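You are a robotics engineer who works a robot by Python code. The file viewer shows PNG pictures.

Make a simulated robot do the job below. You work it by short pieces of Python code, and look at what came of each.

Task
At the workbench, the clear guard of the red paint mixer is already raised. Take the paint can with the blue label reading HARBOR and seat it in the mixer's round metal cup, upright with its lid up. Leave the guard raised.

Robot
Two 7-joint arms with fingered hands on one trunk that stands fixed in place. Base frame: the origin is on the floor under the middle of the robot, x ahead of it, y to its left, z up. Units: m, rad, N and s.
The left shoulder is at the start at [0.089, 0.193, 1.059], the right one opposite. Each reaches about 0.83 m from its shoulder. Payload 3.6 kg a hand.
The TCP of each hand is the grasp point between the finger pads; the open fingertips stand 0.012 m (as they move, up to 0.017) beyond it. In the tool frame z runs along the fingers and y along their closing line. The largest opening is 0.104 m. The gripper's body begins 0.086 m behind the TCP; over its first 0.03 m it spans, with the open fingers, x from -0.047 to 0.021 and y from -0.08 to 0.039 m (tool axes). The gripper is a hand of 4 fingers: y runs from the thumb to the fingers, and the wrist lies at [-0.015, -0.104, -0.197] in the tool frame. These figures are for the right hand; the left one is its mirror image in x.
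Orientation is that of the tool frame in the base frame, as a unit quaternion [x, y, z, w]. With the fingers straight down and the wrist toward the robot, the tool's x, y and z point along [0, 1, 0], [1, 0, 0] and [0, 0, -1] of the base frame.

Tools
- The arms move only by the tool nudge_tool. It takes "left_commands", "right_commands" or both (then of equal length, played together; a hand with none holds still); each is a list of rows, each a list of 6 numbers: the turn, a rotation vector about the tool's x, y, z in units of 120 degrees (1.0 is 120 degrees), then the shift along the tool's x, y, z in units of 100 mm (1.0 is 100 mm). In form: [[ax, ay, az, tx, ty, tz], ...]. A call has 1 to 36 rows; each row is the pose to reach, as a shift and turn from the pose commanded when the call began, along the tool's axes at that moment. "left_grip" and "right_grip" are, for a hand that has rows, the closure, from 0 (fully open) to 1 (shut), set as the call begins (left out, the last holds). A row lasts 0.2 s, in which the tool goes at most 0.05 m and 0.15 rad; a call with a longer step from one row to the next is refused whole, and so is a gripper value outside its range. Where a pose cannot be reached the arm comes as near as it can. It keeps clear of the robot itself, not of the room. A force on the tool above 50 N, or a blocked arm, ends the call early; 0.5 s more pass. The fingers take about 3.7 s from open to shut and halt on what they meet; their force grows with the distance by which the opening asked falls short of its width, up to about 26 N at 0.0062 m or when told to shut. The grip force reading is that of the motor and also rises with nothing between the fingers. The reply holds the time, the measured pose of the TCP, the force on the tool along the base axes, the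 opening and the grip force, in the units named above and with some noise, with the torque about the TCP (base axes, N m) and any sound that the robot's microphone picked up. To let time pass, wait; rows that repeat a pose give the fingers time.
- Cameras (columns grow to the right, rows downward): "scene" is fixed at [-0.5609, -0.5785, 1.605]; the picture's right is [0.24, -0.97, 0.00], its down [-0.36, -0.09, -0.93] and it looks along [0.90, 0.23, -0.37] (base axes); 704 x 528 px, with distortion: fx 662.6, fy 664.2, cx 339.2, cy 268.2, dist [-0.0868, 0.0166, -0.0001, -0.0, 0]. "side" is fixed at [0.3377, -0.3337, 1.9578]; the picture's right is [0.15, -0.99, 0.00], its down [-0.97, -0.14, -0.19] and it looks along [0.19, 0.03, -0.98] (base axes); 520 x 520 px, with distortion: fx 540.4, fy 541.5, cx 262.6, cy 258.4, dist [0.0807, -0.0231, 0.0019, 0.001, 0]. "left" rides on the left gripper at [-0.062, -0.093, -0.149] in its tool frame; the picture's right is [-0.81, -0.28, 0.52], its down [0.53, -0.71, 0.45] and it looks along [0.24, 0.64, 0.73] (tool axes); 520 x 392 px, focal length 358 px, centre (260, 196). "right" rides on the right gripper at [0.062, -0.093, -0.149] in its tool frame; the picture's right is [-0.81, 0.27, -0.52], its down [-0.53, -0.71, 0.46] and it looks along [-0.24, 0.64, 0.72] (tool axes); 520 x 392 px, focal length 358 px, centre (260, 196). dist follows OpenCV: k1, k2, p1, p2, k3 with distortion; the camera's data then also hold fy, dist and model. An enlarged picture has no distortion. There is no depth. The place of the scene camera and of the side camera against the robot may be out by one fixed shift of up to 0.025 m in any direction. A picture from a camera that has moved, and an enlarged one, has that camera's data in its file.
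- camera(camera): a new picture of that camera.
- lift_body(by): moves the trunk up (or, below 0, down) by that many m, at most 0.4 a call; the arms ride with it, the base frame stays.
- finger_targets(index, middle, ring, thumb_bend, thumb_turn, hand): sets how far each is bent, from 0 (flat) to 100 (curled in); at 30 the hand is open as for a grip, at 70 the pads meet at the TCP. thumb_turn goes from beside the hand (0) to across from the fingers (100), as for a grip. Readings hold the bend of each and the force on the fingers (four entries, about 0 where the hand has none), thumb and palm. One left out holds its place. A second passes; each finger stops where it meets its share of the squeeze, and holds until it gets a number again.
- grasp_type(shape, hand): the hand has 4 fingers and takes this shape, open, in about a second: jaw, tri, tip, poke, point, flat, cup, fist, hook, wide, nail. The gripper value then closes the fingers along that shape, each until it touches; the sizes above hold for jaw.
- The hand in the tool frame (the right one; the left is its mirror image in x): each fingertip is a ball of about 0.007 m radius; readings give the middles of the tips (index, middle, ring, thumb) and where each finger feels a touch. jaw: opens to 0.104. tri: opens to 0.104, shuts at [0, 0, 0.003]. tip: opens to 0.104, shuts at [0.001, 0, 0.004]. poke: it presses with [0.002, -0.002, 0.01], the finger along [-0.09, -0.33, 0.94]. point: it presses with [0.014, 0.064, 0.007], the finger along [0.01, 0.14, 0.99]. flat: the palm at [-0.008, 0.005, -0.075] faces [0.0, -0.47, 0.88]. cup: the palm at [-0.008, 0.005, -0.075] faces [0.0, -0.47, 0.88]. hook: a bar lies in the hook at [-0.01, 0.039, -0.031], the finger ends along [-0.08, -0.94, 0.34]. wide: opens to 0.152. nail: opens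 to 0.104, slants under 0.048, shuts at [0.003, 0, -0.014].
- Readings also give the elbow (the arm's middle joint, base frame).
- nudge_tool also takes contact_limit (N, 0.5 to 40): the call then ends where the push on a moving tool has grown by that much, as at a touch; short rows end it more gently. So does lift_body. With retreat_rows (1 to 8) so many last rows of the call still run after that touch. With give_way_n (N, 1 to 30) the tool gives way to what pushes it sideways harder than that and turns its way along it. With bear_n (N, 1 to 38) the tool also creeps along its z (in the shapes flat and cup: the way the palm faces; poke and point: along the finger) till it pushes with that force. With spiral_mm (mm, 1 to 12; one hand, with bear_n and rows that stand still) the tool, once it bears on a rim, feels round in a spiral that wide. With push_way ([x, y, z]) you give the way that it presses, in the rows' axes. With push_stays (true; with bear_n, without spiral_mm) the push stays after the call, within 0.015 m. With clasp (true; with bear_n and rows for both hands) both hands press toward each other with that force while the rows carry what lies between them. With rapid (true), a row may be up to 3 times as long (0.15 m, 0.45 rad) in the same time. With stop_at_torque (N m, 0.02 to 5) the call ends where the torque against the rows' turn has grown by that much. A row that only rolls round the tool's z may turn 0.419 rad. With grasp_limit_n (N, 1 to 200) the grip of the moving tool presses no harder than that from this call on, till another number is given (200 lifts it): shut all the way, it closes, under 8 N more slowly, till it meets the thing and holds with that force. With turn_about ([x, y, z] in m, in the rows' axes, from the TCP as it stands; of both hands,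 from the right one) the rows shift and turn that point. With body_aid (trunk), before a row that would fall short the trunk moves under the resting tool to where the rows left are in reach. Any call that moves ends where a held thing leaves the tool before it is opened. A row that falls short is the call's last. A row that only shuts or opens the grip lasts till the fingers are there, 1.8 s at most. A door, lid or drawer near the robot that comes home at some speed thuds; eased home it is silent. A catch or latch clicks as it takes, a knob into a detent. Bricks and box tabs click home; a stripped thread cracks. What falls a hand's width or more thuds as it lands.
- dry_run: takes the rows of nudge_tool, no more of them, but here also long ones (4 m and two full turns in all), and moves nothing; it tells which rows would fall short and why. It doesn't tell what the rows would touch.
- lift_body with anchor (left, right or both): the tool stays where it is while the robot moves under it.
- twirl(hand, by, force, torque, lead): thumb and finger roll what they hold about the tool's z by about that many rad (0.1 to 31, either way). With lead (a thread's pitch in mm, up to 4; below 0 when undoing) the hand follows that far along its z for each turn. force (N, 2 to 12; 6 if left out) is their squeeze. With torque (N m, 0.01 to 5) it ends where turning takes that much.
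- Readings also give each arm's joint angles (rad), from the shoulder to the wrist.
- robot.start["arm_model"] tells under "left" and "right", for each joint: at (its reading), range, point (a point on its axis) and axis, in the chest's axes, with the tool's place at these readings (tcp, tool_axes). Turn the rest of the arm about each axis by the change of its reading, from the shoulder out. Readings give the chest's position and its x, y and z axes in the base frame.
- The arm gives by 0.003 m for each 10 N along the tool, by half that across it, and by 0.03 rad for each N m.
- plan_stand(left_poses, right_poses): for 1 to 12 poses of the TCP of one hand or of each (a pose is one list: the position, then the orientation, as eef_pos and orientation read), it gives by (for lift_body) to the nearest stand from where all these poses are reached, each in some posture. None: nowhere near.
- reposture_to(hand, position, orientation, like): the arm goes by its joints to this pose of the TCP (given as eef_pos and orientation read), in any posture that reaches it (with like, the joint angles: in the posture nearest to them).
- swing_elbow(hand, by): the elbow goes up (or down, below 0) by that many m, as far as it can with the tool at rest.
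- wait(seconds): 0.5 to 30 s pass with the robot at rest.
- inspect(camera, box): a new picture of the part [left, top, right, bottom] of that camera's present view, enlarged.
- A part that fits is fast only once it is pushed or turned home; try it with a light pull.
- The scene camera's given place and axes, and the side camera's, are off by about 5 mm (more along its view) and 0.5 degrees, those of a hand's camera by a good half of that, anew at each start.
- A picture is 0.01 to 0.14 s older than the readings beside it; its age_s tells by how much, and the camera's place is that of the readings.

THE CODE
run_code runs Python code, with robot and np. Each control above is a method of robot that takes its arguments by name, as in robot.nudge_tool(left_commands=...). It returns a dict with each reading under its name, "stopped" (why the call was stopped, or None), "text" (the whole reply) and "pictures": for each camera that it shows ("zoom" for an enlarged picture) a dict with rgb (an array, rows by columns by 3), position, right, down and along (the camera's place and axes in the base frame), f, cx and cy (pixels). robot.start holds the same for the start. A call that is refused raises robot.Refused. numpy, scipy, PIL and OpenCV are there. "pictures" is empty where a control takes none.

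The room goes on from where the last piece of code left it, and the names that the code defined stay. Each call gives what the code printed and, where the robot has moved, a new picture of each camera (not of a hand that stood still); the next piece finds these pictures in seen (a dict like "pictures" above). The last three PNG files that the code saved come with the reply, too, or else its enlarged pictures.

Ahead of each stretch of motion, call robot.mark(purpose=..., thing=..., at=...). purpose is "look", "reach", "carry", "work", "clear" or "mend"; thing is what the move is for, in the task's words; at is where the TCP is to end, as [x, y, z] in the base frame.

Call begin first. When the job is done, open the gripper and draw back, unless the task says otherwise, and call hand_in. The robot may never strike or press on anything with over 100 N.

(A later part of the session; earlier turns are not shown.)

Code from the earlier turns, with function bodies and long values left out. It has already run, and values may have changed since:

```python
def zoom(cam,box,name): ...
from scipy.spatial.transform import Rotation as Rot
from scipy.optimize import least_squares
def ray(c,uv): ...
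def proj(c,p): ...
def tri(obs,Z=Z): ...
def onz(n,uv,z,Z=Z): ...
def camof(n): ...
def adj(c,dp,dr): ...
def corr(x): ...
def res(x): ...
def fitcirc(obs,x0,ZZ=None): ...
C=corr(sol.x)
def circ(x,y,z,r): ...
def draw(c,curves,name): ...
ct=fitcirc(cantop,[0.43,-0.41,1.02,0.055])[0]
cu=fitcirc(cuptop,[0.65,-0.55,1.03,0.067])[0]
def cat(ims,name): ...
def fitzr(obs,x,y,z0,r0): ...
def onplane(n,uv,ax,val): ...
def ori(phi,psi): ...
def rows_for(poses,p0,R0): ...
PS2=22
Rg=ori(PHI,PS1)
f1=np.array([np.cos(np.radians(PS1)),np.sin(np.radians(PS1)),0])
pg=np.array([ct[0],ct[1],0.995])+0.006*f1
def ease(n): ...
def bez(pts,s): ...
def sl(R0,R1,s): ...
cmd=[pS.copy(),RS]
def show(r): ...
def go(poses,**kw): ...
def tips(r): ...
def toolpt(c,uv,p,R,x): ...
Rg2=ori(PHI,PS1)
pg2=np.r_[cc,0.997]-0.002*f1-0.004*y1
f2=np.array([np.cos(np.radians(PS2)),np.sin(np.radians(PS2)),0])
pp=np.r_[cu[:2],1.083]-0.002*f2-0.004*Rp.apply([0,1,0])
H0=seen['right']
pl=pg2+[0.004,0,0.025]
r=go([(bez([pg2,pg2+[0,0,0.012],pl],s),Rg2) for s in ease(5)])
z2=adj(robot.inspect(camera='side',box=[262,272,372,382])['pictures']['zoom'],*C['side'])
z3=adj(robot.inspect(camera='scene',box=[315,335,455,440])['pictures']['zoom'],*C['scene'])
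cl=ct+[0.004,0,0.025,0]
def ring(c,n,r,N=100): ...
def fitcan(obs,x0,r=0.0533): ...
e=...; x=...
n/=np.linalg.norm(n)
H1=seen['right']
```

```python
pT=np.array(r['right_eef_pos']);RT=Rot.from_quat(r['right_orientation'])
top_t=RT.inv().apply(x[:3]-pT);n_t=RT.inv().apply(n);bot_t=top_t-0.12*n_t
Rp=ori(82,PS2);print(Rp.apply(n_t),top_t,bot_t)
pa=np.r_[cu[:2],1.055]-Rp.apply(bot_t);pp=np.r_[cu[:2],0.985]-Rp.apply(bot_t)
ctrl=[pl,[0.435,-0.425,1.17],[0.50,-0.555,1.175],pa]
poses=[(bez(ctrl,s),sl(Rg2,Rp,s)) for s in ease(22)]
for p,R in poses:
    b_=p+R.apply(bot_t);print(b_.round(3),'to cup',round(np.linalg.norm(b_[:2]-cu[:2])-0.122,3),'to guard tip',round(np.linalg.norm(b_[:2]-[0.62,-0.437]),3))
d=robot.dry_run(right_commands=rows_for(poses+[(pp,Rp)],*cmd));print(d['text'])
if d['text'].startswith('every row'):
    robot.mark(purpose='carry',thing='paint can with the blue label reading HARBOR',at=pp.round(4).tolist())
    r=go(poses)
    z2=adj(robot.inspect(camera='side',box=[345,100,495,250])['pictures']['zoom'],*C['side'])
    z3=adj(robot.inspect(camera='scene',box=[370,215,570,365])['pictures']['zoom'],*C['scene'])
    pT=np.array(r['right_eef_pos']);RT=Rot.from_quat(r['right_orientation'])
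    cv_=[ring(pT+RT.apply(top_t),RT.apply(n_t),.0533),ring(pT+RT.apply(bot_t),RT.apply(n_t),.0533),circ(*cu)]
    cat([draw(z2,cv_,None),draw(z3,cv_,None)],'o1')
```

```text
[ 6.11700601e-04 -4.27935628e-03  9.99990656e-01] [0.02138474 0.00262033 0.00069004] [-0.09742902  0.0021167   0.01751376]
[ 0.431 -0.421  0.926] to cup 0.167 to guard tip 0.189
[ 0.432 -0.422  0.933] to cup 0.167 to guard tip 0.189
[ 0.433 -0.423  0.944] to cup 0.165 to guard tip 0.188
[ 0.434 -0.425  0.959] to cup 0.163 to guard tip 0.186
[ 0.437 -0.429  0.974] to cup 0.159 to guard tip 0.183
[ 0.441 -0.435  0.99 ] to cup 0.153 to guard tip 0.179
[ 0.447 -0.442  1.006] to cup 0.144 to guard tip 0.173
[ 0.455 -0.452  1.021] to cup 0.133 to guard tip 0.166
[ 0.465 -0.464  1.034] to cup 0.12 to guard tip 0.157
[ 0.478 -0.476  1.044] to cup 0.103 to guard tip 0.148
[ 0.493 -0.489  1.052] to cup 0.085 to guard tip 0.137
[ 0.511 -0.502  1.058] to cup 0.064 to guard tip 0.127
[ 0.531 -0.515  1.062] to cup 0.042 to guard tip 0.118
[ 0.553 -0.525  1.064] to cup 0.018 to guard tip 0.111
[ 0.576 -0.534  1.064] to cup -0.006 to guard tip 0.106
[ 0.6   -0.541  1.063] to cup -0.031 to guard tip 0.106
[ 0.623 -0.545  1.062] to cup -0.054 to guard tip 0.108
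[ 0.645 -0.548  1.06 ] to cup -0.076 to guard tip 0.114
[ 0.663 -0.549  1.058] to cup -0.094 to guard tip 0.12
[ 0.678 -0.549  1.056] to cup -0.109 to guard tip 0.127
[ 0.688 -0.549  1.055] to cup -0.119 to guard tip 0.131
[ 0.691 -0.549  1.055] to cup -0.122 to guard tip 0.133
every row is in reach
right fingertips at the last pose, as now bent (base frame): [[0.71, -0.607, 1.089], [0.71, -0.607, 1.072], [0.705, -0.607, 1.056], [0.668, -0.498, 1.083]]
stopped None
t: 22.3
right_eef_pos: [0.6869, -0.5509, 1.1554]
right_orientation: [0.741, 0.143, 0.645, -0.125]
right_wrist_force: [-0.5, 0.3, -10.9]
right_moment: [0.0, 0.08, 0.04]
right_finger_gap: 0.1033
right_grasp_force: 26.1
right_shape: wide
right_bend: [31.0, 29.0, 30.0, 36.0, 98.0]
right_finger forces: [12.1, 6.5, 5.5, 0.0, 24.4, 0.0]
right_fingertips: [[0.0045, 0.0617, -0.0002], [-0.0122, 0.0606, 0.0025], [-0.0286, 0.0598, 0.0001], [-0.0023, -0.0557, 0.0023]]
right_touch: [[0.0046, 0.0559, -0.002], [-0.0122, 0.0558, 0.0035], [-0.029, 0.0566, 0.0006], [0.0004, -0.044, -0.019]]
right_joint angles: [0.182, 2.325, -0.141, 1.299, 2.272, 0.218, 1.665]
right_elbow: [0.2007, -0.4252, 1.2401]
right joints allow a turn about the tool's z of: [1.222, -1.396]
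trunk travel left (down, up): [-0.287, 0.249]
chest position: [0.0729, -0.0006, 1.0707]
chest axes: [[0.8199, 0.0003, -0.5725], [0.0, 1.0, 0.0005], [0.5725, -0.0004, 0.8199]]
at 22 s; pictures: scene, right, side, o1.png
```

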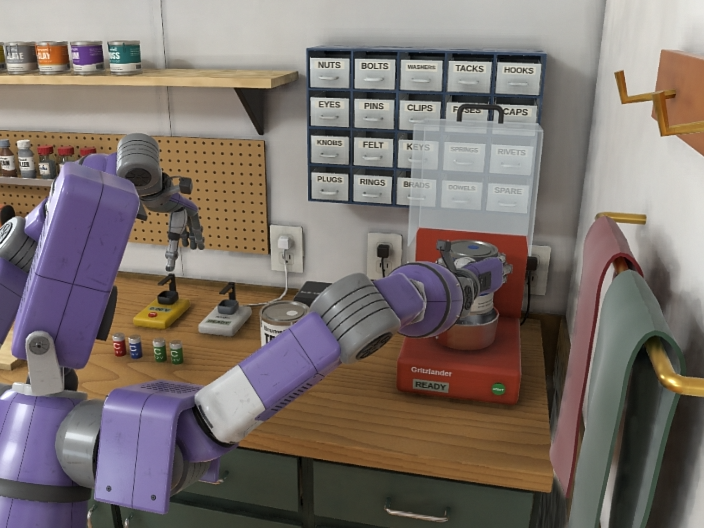

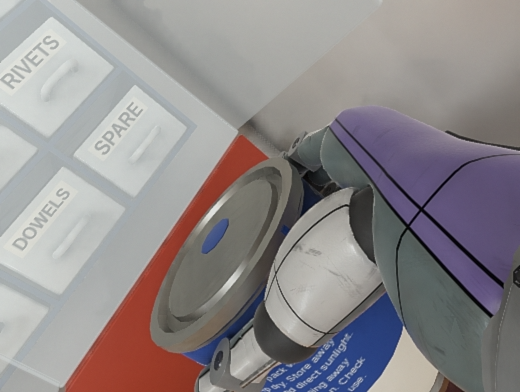

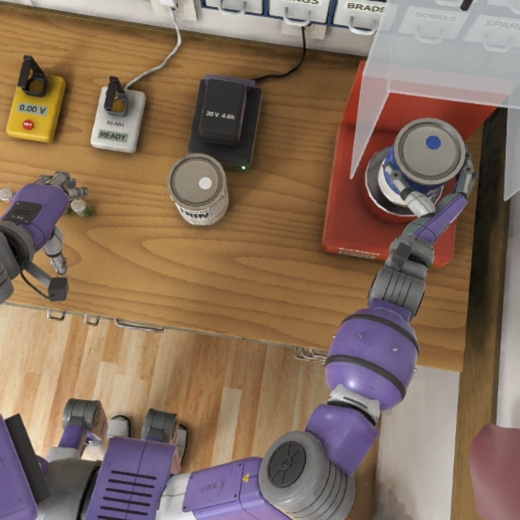

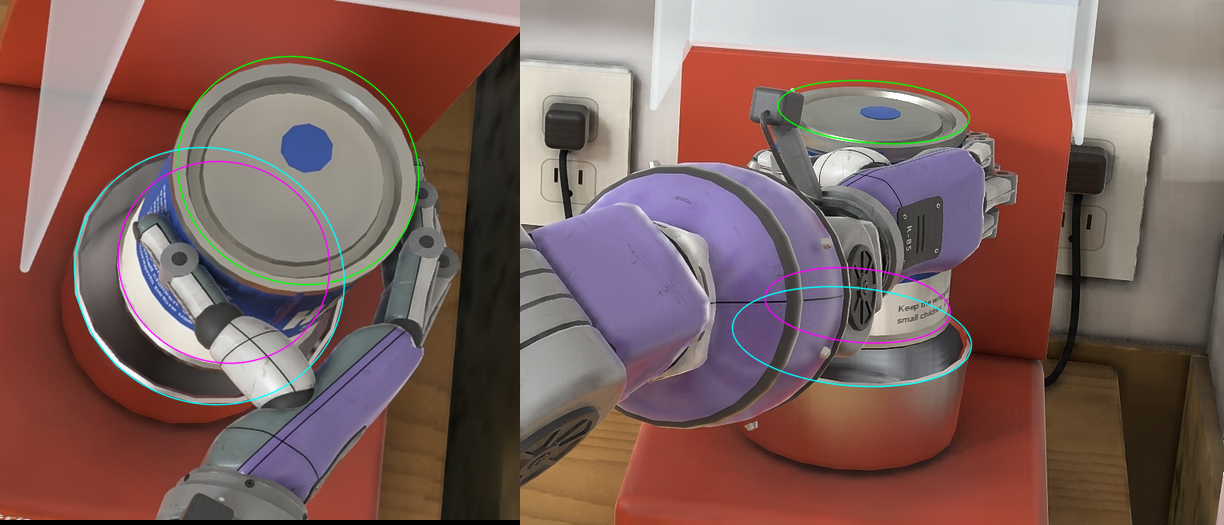

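```python
pp2=pp+[0.002,0,0]
robot.mark(purpose='carry',thing="paint can HARBOR into the mixer's round metal cup",at=pp2.round(4).tolist())
dz=np.r_[0.002,0.004,[0.005]*10,0.004,0.003,0.002,[0.0015]*9]
zs=pa[2]-np.cumsum(dz)
poses=[(np.r_[pa[0]+0.002*min(1,(i+1)/3),pa[1],z],Rp) for i,z in enumerate(zs)]
print(pp2,zs[-1])
r=go(poses,contact_limit=7)
z2=adj(robot.inspect(camera='side',box=[345,105,485,245])['pictures']['zoom'],*C['side'])
z3=adj(robot.inspect(camera='scene',box=[385,245,555,372])['pictures']['zoom'],*C['scene'])
cv_=[circ(cu[0],cu[1],1.105,.0533),circ(*cu)]
cat([draw(z2,cv_,None),draw(z3,cv_,None)],'o1')
```

```text
[ 0.68859877 -0.54865487  1.08391829] 1.0754182870313005
stopped stopped in row 22 (right hand): the force on the tool changed by as much as was asked; the commanded pose now lies on the row's line, as far along as the tool got
t: 27.1
right_eef_pos: [0.6889, -0.5498, 1.0846]
right_orientation: [0.74, 0.144, 0.645, -0.123]
right_wrist_force: [1.1, 0.9, -5.0]
right_moment: [-0.12, -0.03, 0.06]
right_finger_gap: 0.1024
right_grasp_force: 25.9
right_shape: wide
right_bend: [31.0, 29.0, 30.0, 36.0, 98.0]
right_finger forces: [11.8, 7.0, 6.3, 0.0, 25.7, 0.0]
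right_fingertips: [[0.0049, 0.0601, 0.0015], [-0.0115, 0.0598, 0.0028], [-0.0286, 0.0589, 0.001], [-0.0012, -0.0574, 0.0021]]
right_touch: [[0.0058, 0.0554, -0.0012], [-0.012, 0.0564, 0.0029], [-0.0287, 0.0548, 0.0011], [0.001, -0.0457, -0.0195]]
right_joint angles: [0.056, 2.307, -0.173, 1.354, 2.367, 0.405, 1.59]
right_elbow: [0.2175, -0.4277, 1.2202]
right joints allow a turn about the tool's z of: [1.396, -1.396]
trunk travel left (down, up): [-0.287, 0.249]
chest position: [0.0726, -0.0002, 1.0708]
chest axes: [[0.8201, 0.0001, -0.5723], [0.0, 1.0, 0.0001], [0.5723, -0.0001, 0.8201]]
stopped in row 22 (right hand): the force on the tool changed by as much as was asked; the commanded pose now lies on the row's line, as far along as the tool got
at 27 s; pictures: scene, right, side, o1.png
```

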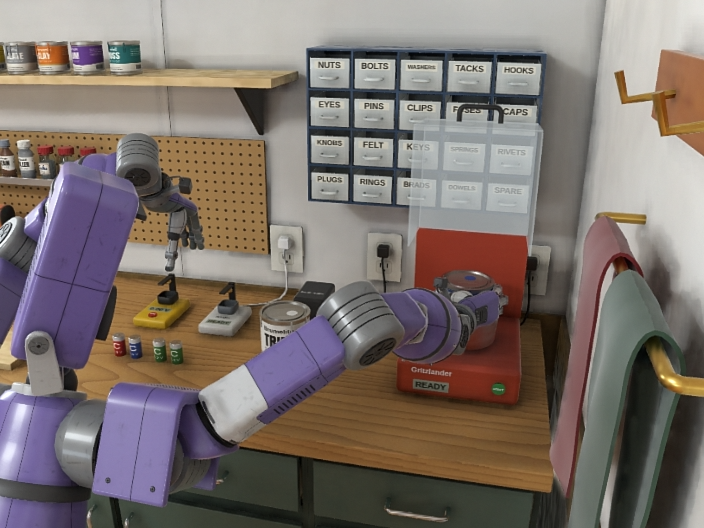

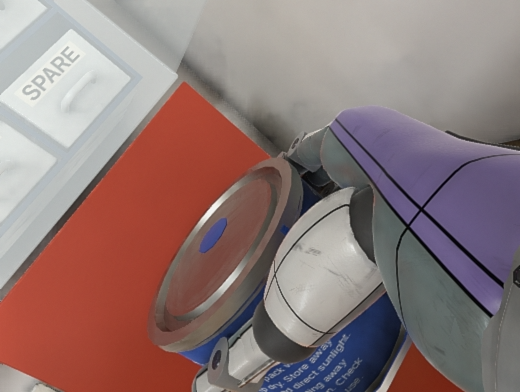

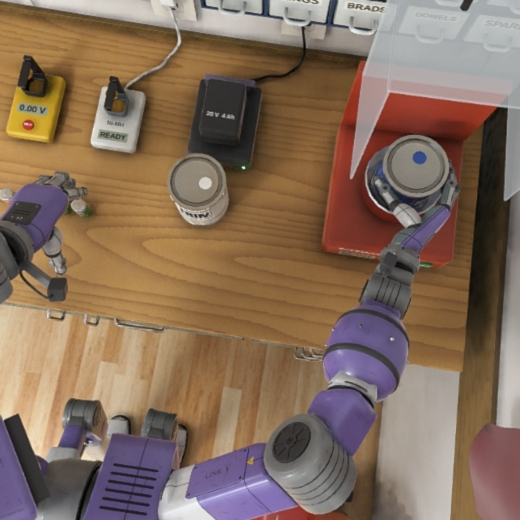

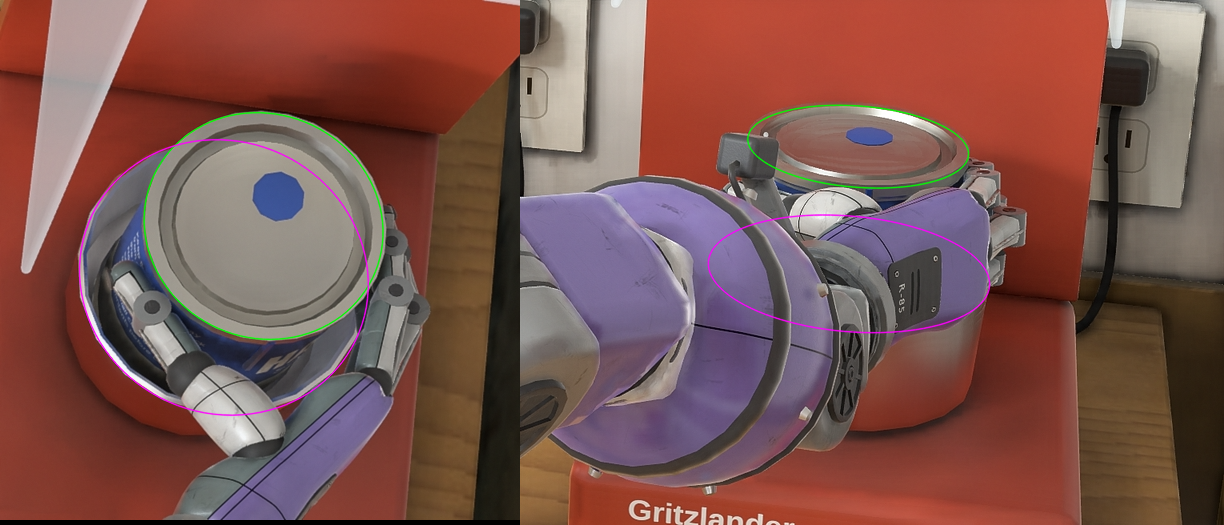

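```python
p0_,R0_=cmd[0].copy(),cmd[1]
pe=p0_-0.20*f2+[0,0,0.04]
back=[(bez([p0_,p0_-0.08*f2+[0,0,0.008],pe],s),R0_) for s in ease(11)]
d=robot.dry_run(right_commands=rows_for(back,*cmd));print(d['text'])
if d['text'].startswith('every row'):
    robot.mark(purpose='clear',thing='paint can with the blue label reading HARBOR',at=pe.round(4).tolist())
    r=go([(p0_,R0_)],right_grip=0.0)
    if r['right_finger_gap']>0.125 and max(r['right_finger forces'])<1.5:
        r=go(back)
z2=adj(robot.inspect(camera='side',box=[345,105,485,245])['pictures']['zoom'],*C['side'])
z3=adj(robot.inspect(camera='scene',box=[350,80,620,420])['pictures']['zoom'],*C['scene'])
z4=robot.inspect(camera='right',box=[80,80,380,306])['pictures']['zoom']
cat([draw(z2,cv_,None),z3['rgb'],z4['rgb']],'o1')
```

```text
every row is in reach
right fingertips at the last pose, as now bent (base frame): [[0.527, -0.68, 1.129], [0.527, -0.68, 1.112], [0.522, -0.681, 1.096], [0.484, -0.572, 1.124]]
stopped None
t: 29.9
right_eef_pos: [0.6897, -0.5503, 1.0841]
right_orientation: [0.74, 0.141, 0.645, -0.127]
right_wrist_force: [0.0, 0.3, 0.1]
right_mean force: [0.01, 0.02, -0.68]
right_moment: [0.01, -0.02, -0.04]
right_finger_gap: 0.1519
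right_grasp_force: 0.1
right_shape: wide
right_bend: [14.0, 16.0, 12.0, 0.0, 100.0]
right_finger forces: [0.0, 0.0, 0.0, 0.1, 0.0, 0.0]
right_fingertips: [[0.0061, 0.0821, -0.0144], [-0.0112, 0.0826, -0.0129], [-0.0278, 0.0843, -0.017], [-0.0003, -0.0828, -0.0165]]
right_joint angles: [0.045, 2.299, -0.159, 1.34, 2.354, 0.394, 1.6]
right_elbow: [0.2217, -0.4274, 1.2143]
right joints allow a turn about the tool's z of: [1.396, -1.396]
trunk travel left (down, up): [-0.287, 0.249]
chest position: [0.0722, -0.0001, 1.0708]
chest axes: [[0.8203, 0.0, -0.572], [0.0, 1.0, 0.0], [0.572, 0.0, 0.8203]]
stopped None
t: 32.7
right_eef_pos: [0.5035, -0.6258, 1.1258]
right_orientation: [0.74, 0.141, 0.645, -0.126]
right_wrist_force: [0.2, -0.5, 0.2]
right_moment: [-0.02, -0.01, -0.01]
right_finger_gap: 0.1519
right_grasp_force: 0.1
right_shape: wide
right_bend: [14.0, 16.0, 12.0, 0.0, 100.0]
right_finger forces: [0.0, 0.1, 0.1, 0.1, 0.0, 0.1]
right_fingertips: [[0.0061, 0.0821, -0.0144], [-0.0112, 0.0826, -0.0129], [-0.0278, 0.0843, -0.017], [-0.0003, -0.0828, -0.0165]]
right_joint angles: [0.976, 2.213, -0.857, 1.606, 1.492, 0.314, 2.147]
right_elbow: [0.0426, -0.4569, 1.2224]
right joints allow a turn about the tool's z of: [0.0, -1.571]
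trunk travel left (down, up): [-0.287, 0.249]
chest position: [0.0726, 0.0001, 1.0683]
chest axes: [[0.8198, 0.0, -0.5726], [0.0, 1.0, 0.0], [0.5726, 0.0, 0.8198]]
at 33 s; pictures: scene, right, side, o1.png
```

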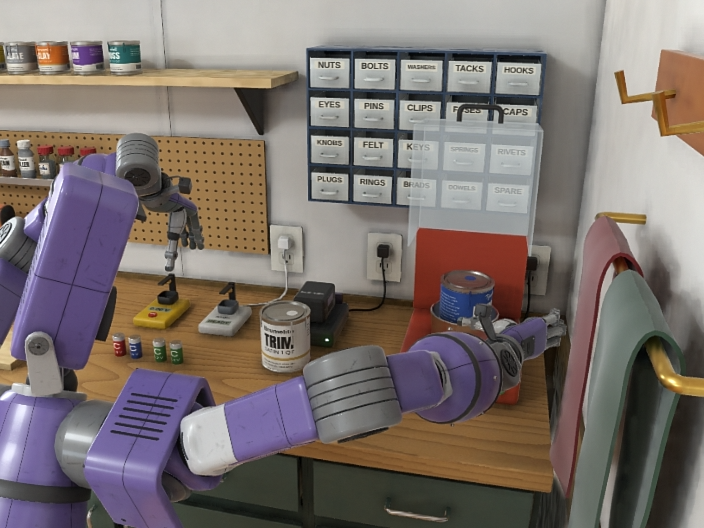

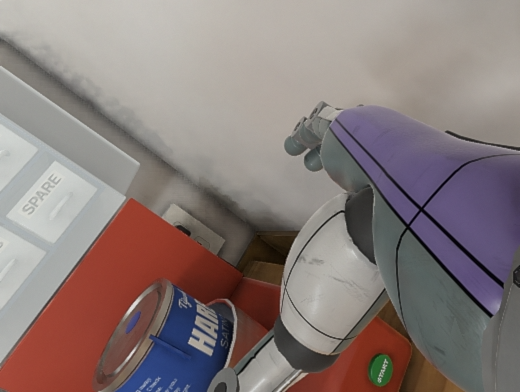

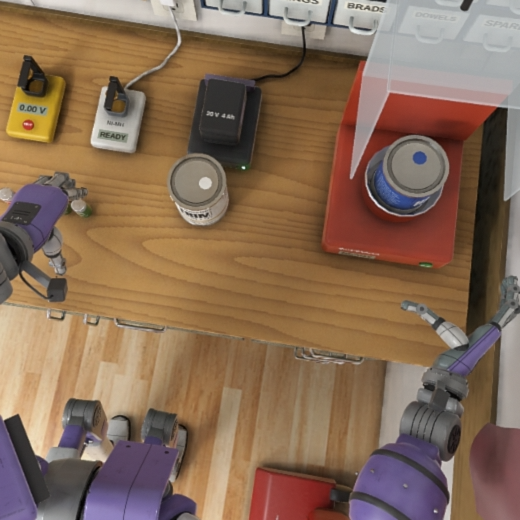

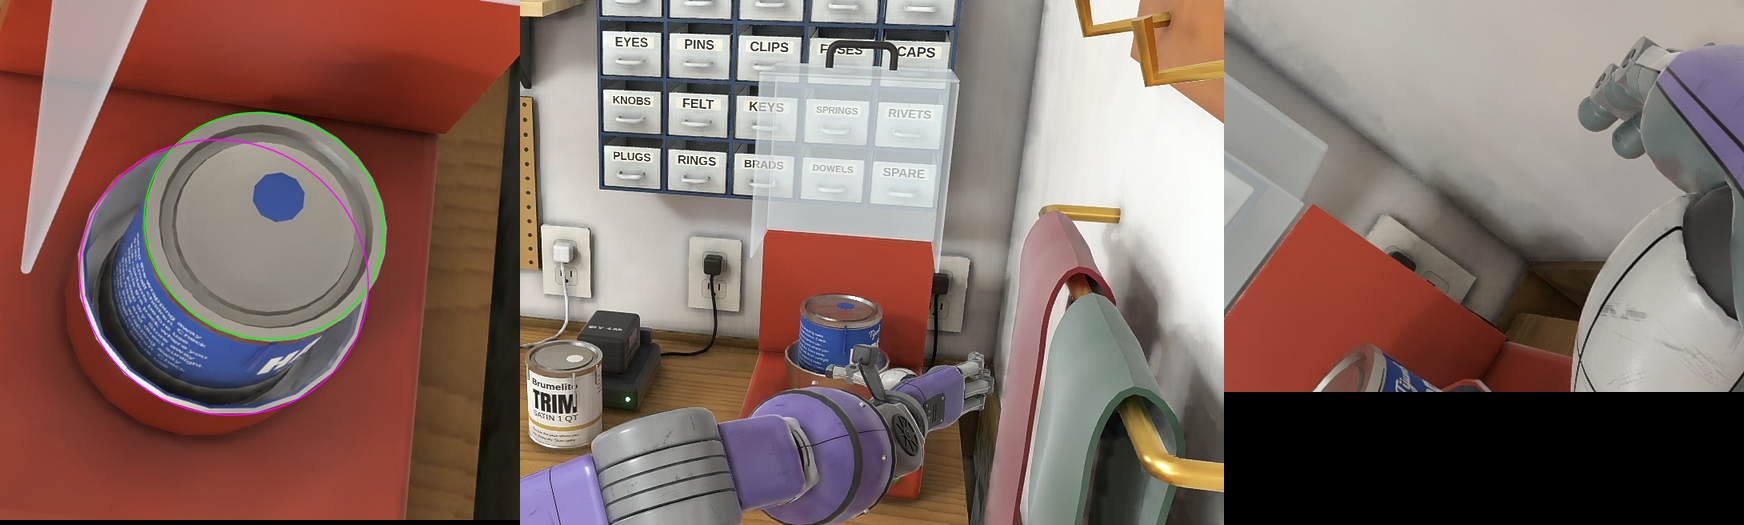

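Request:
hand_in()

```text
Handed in.
```

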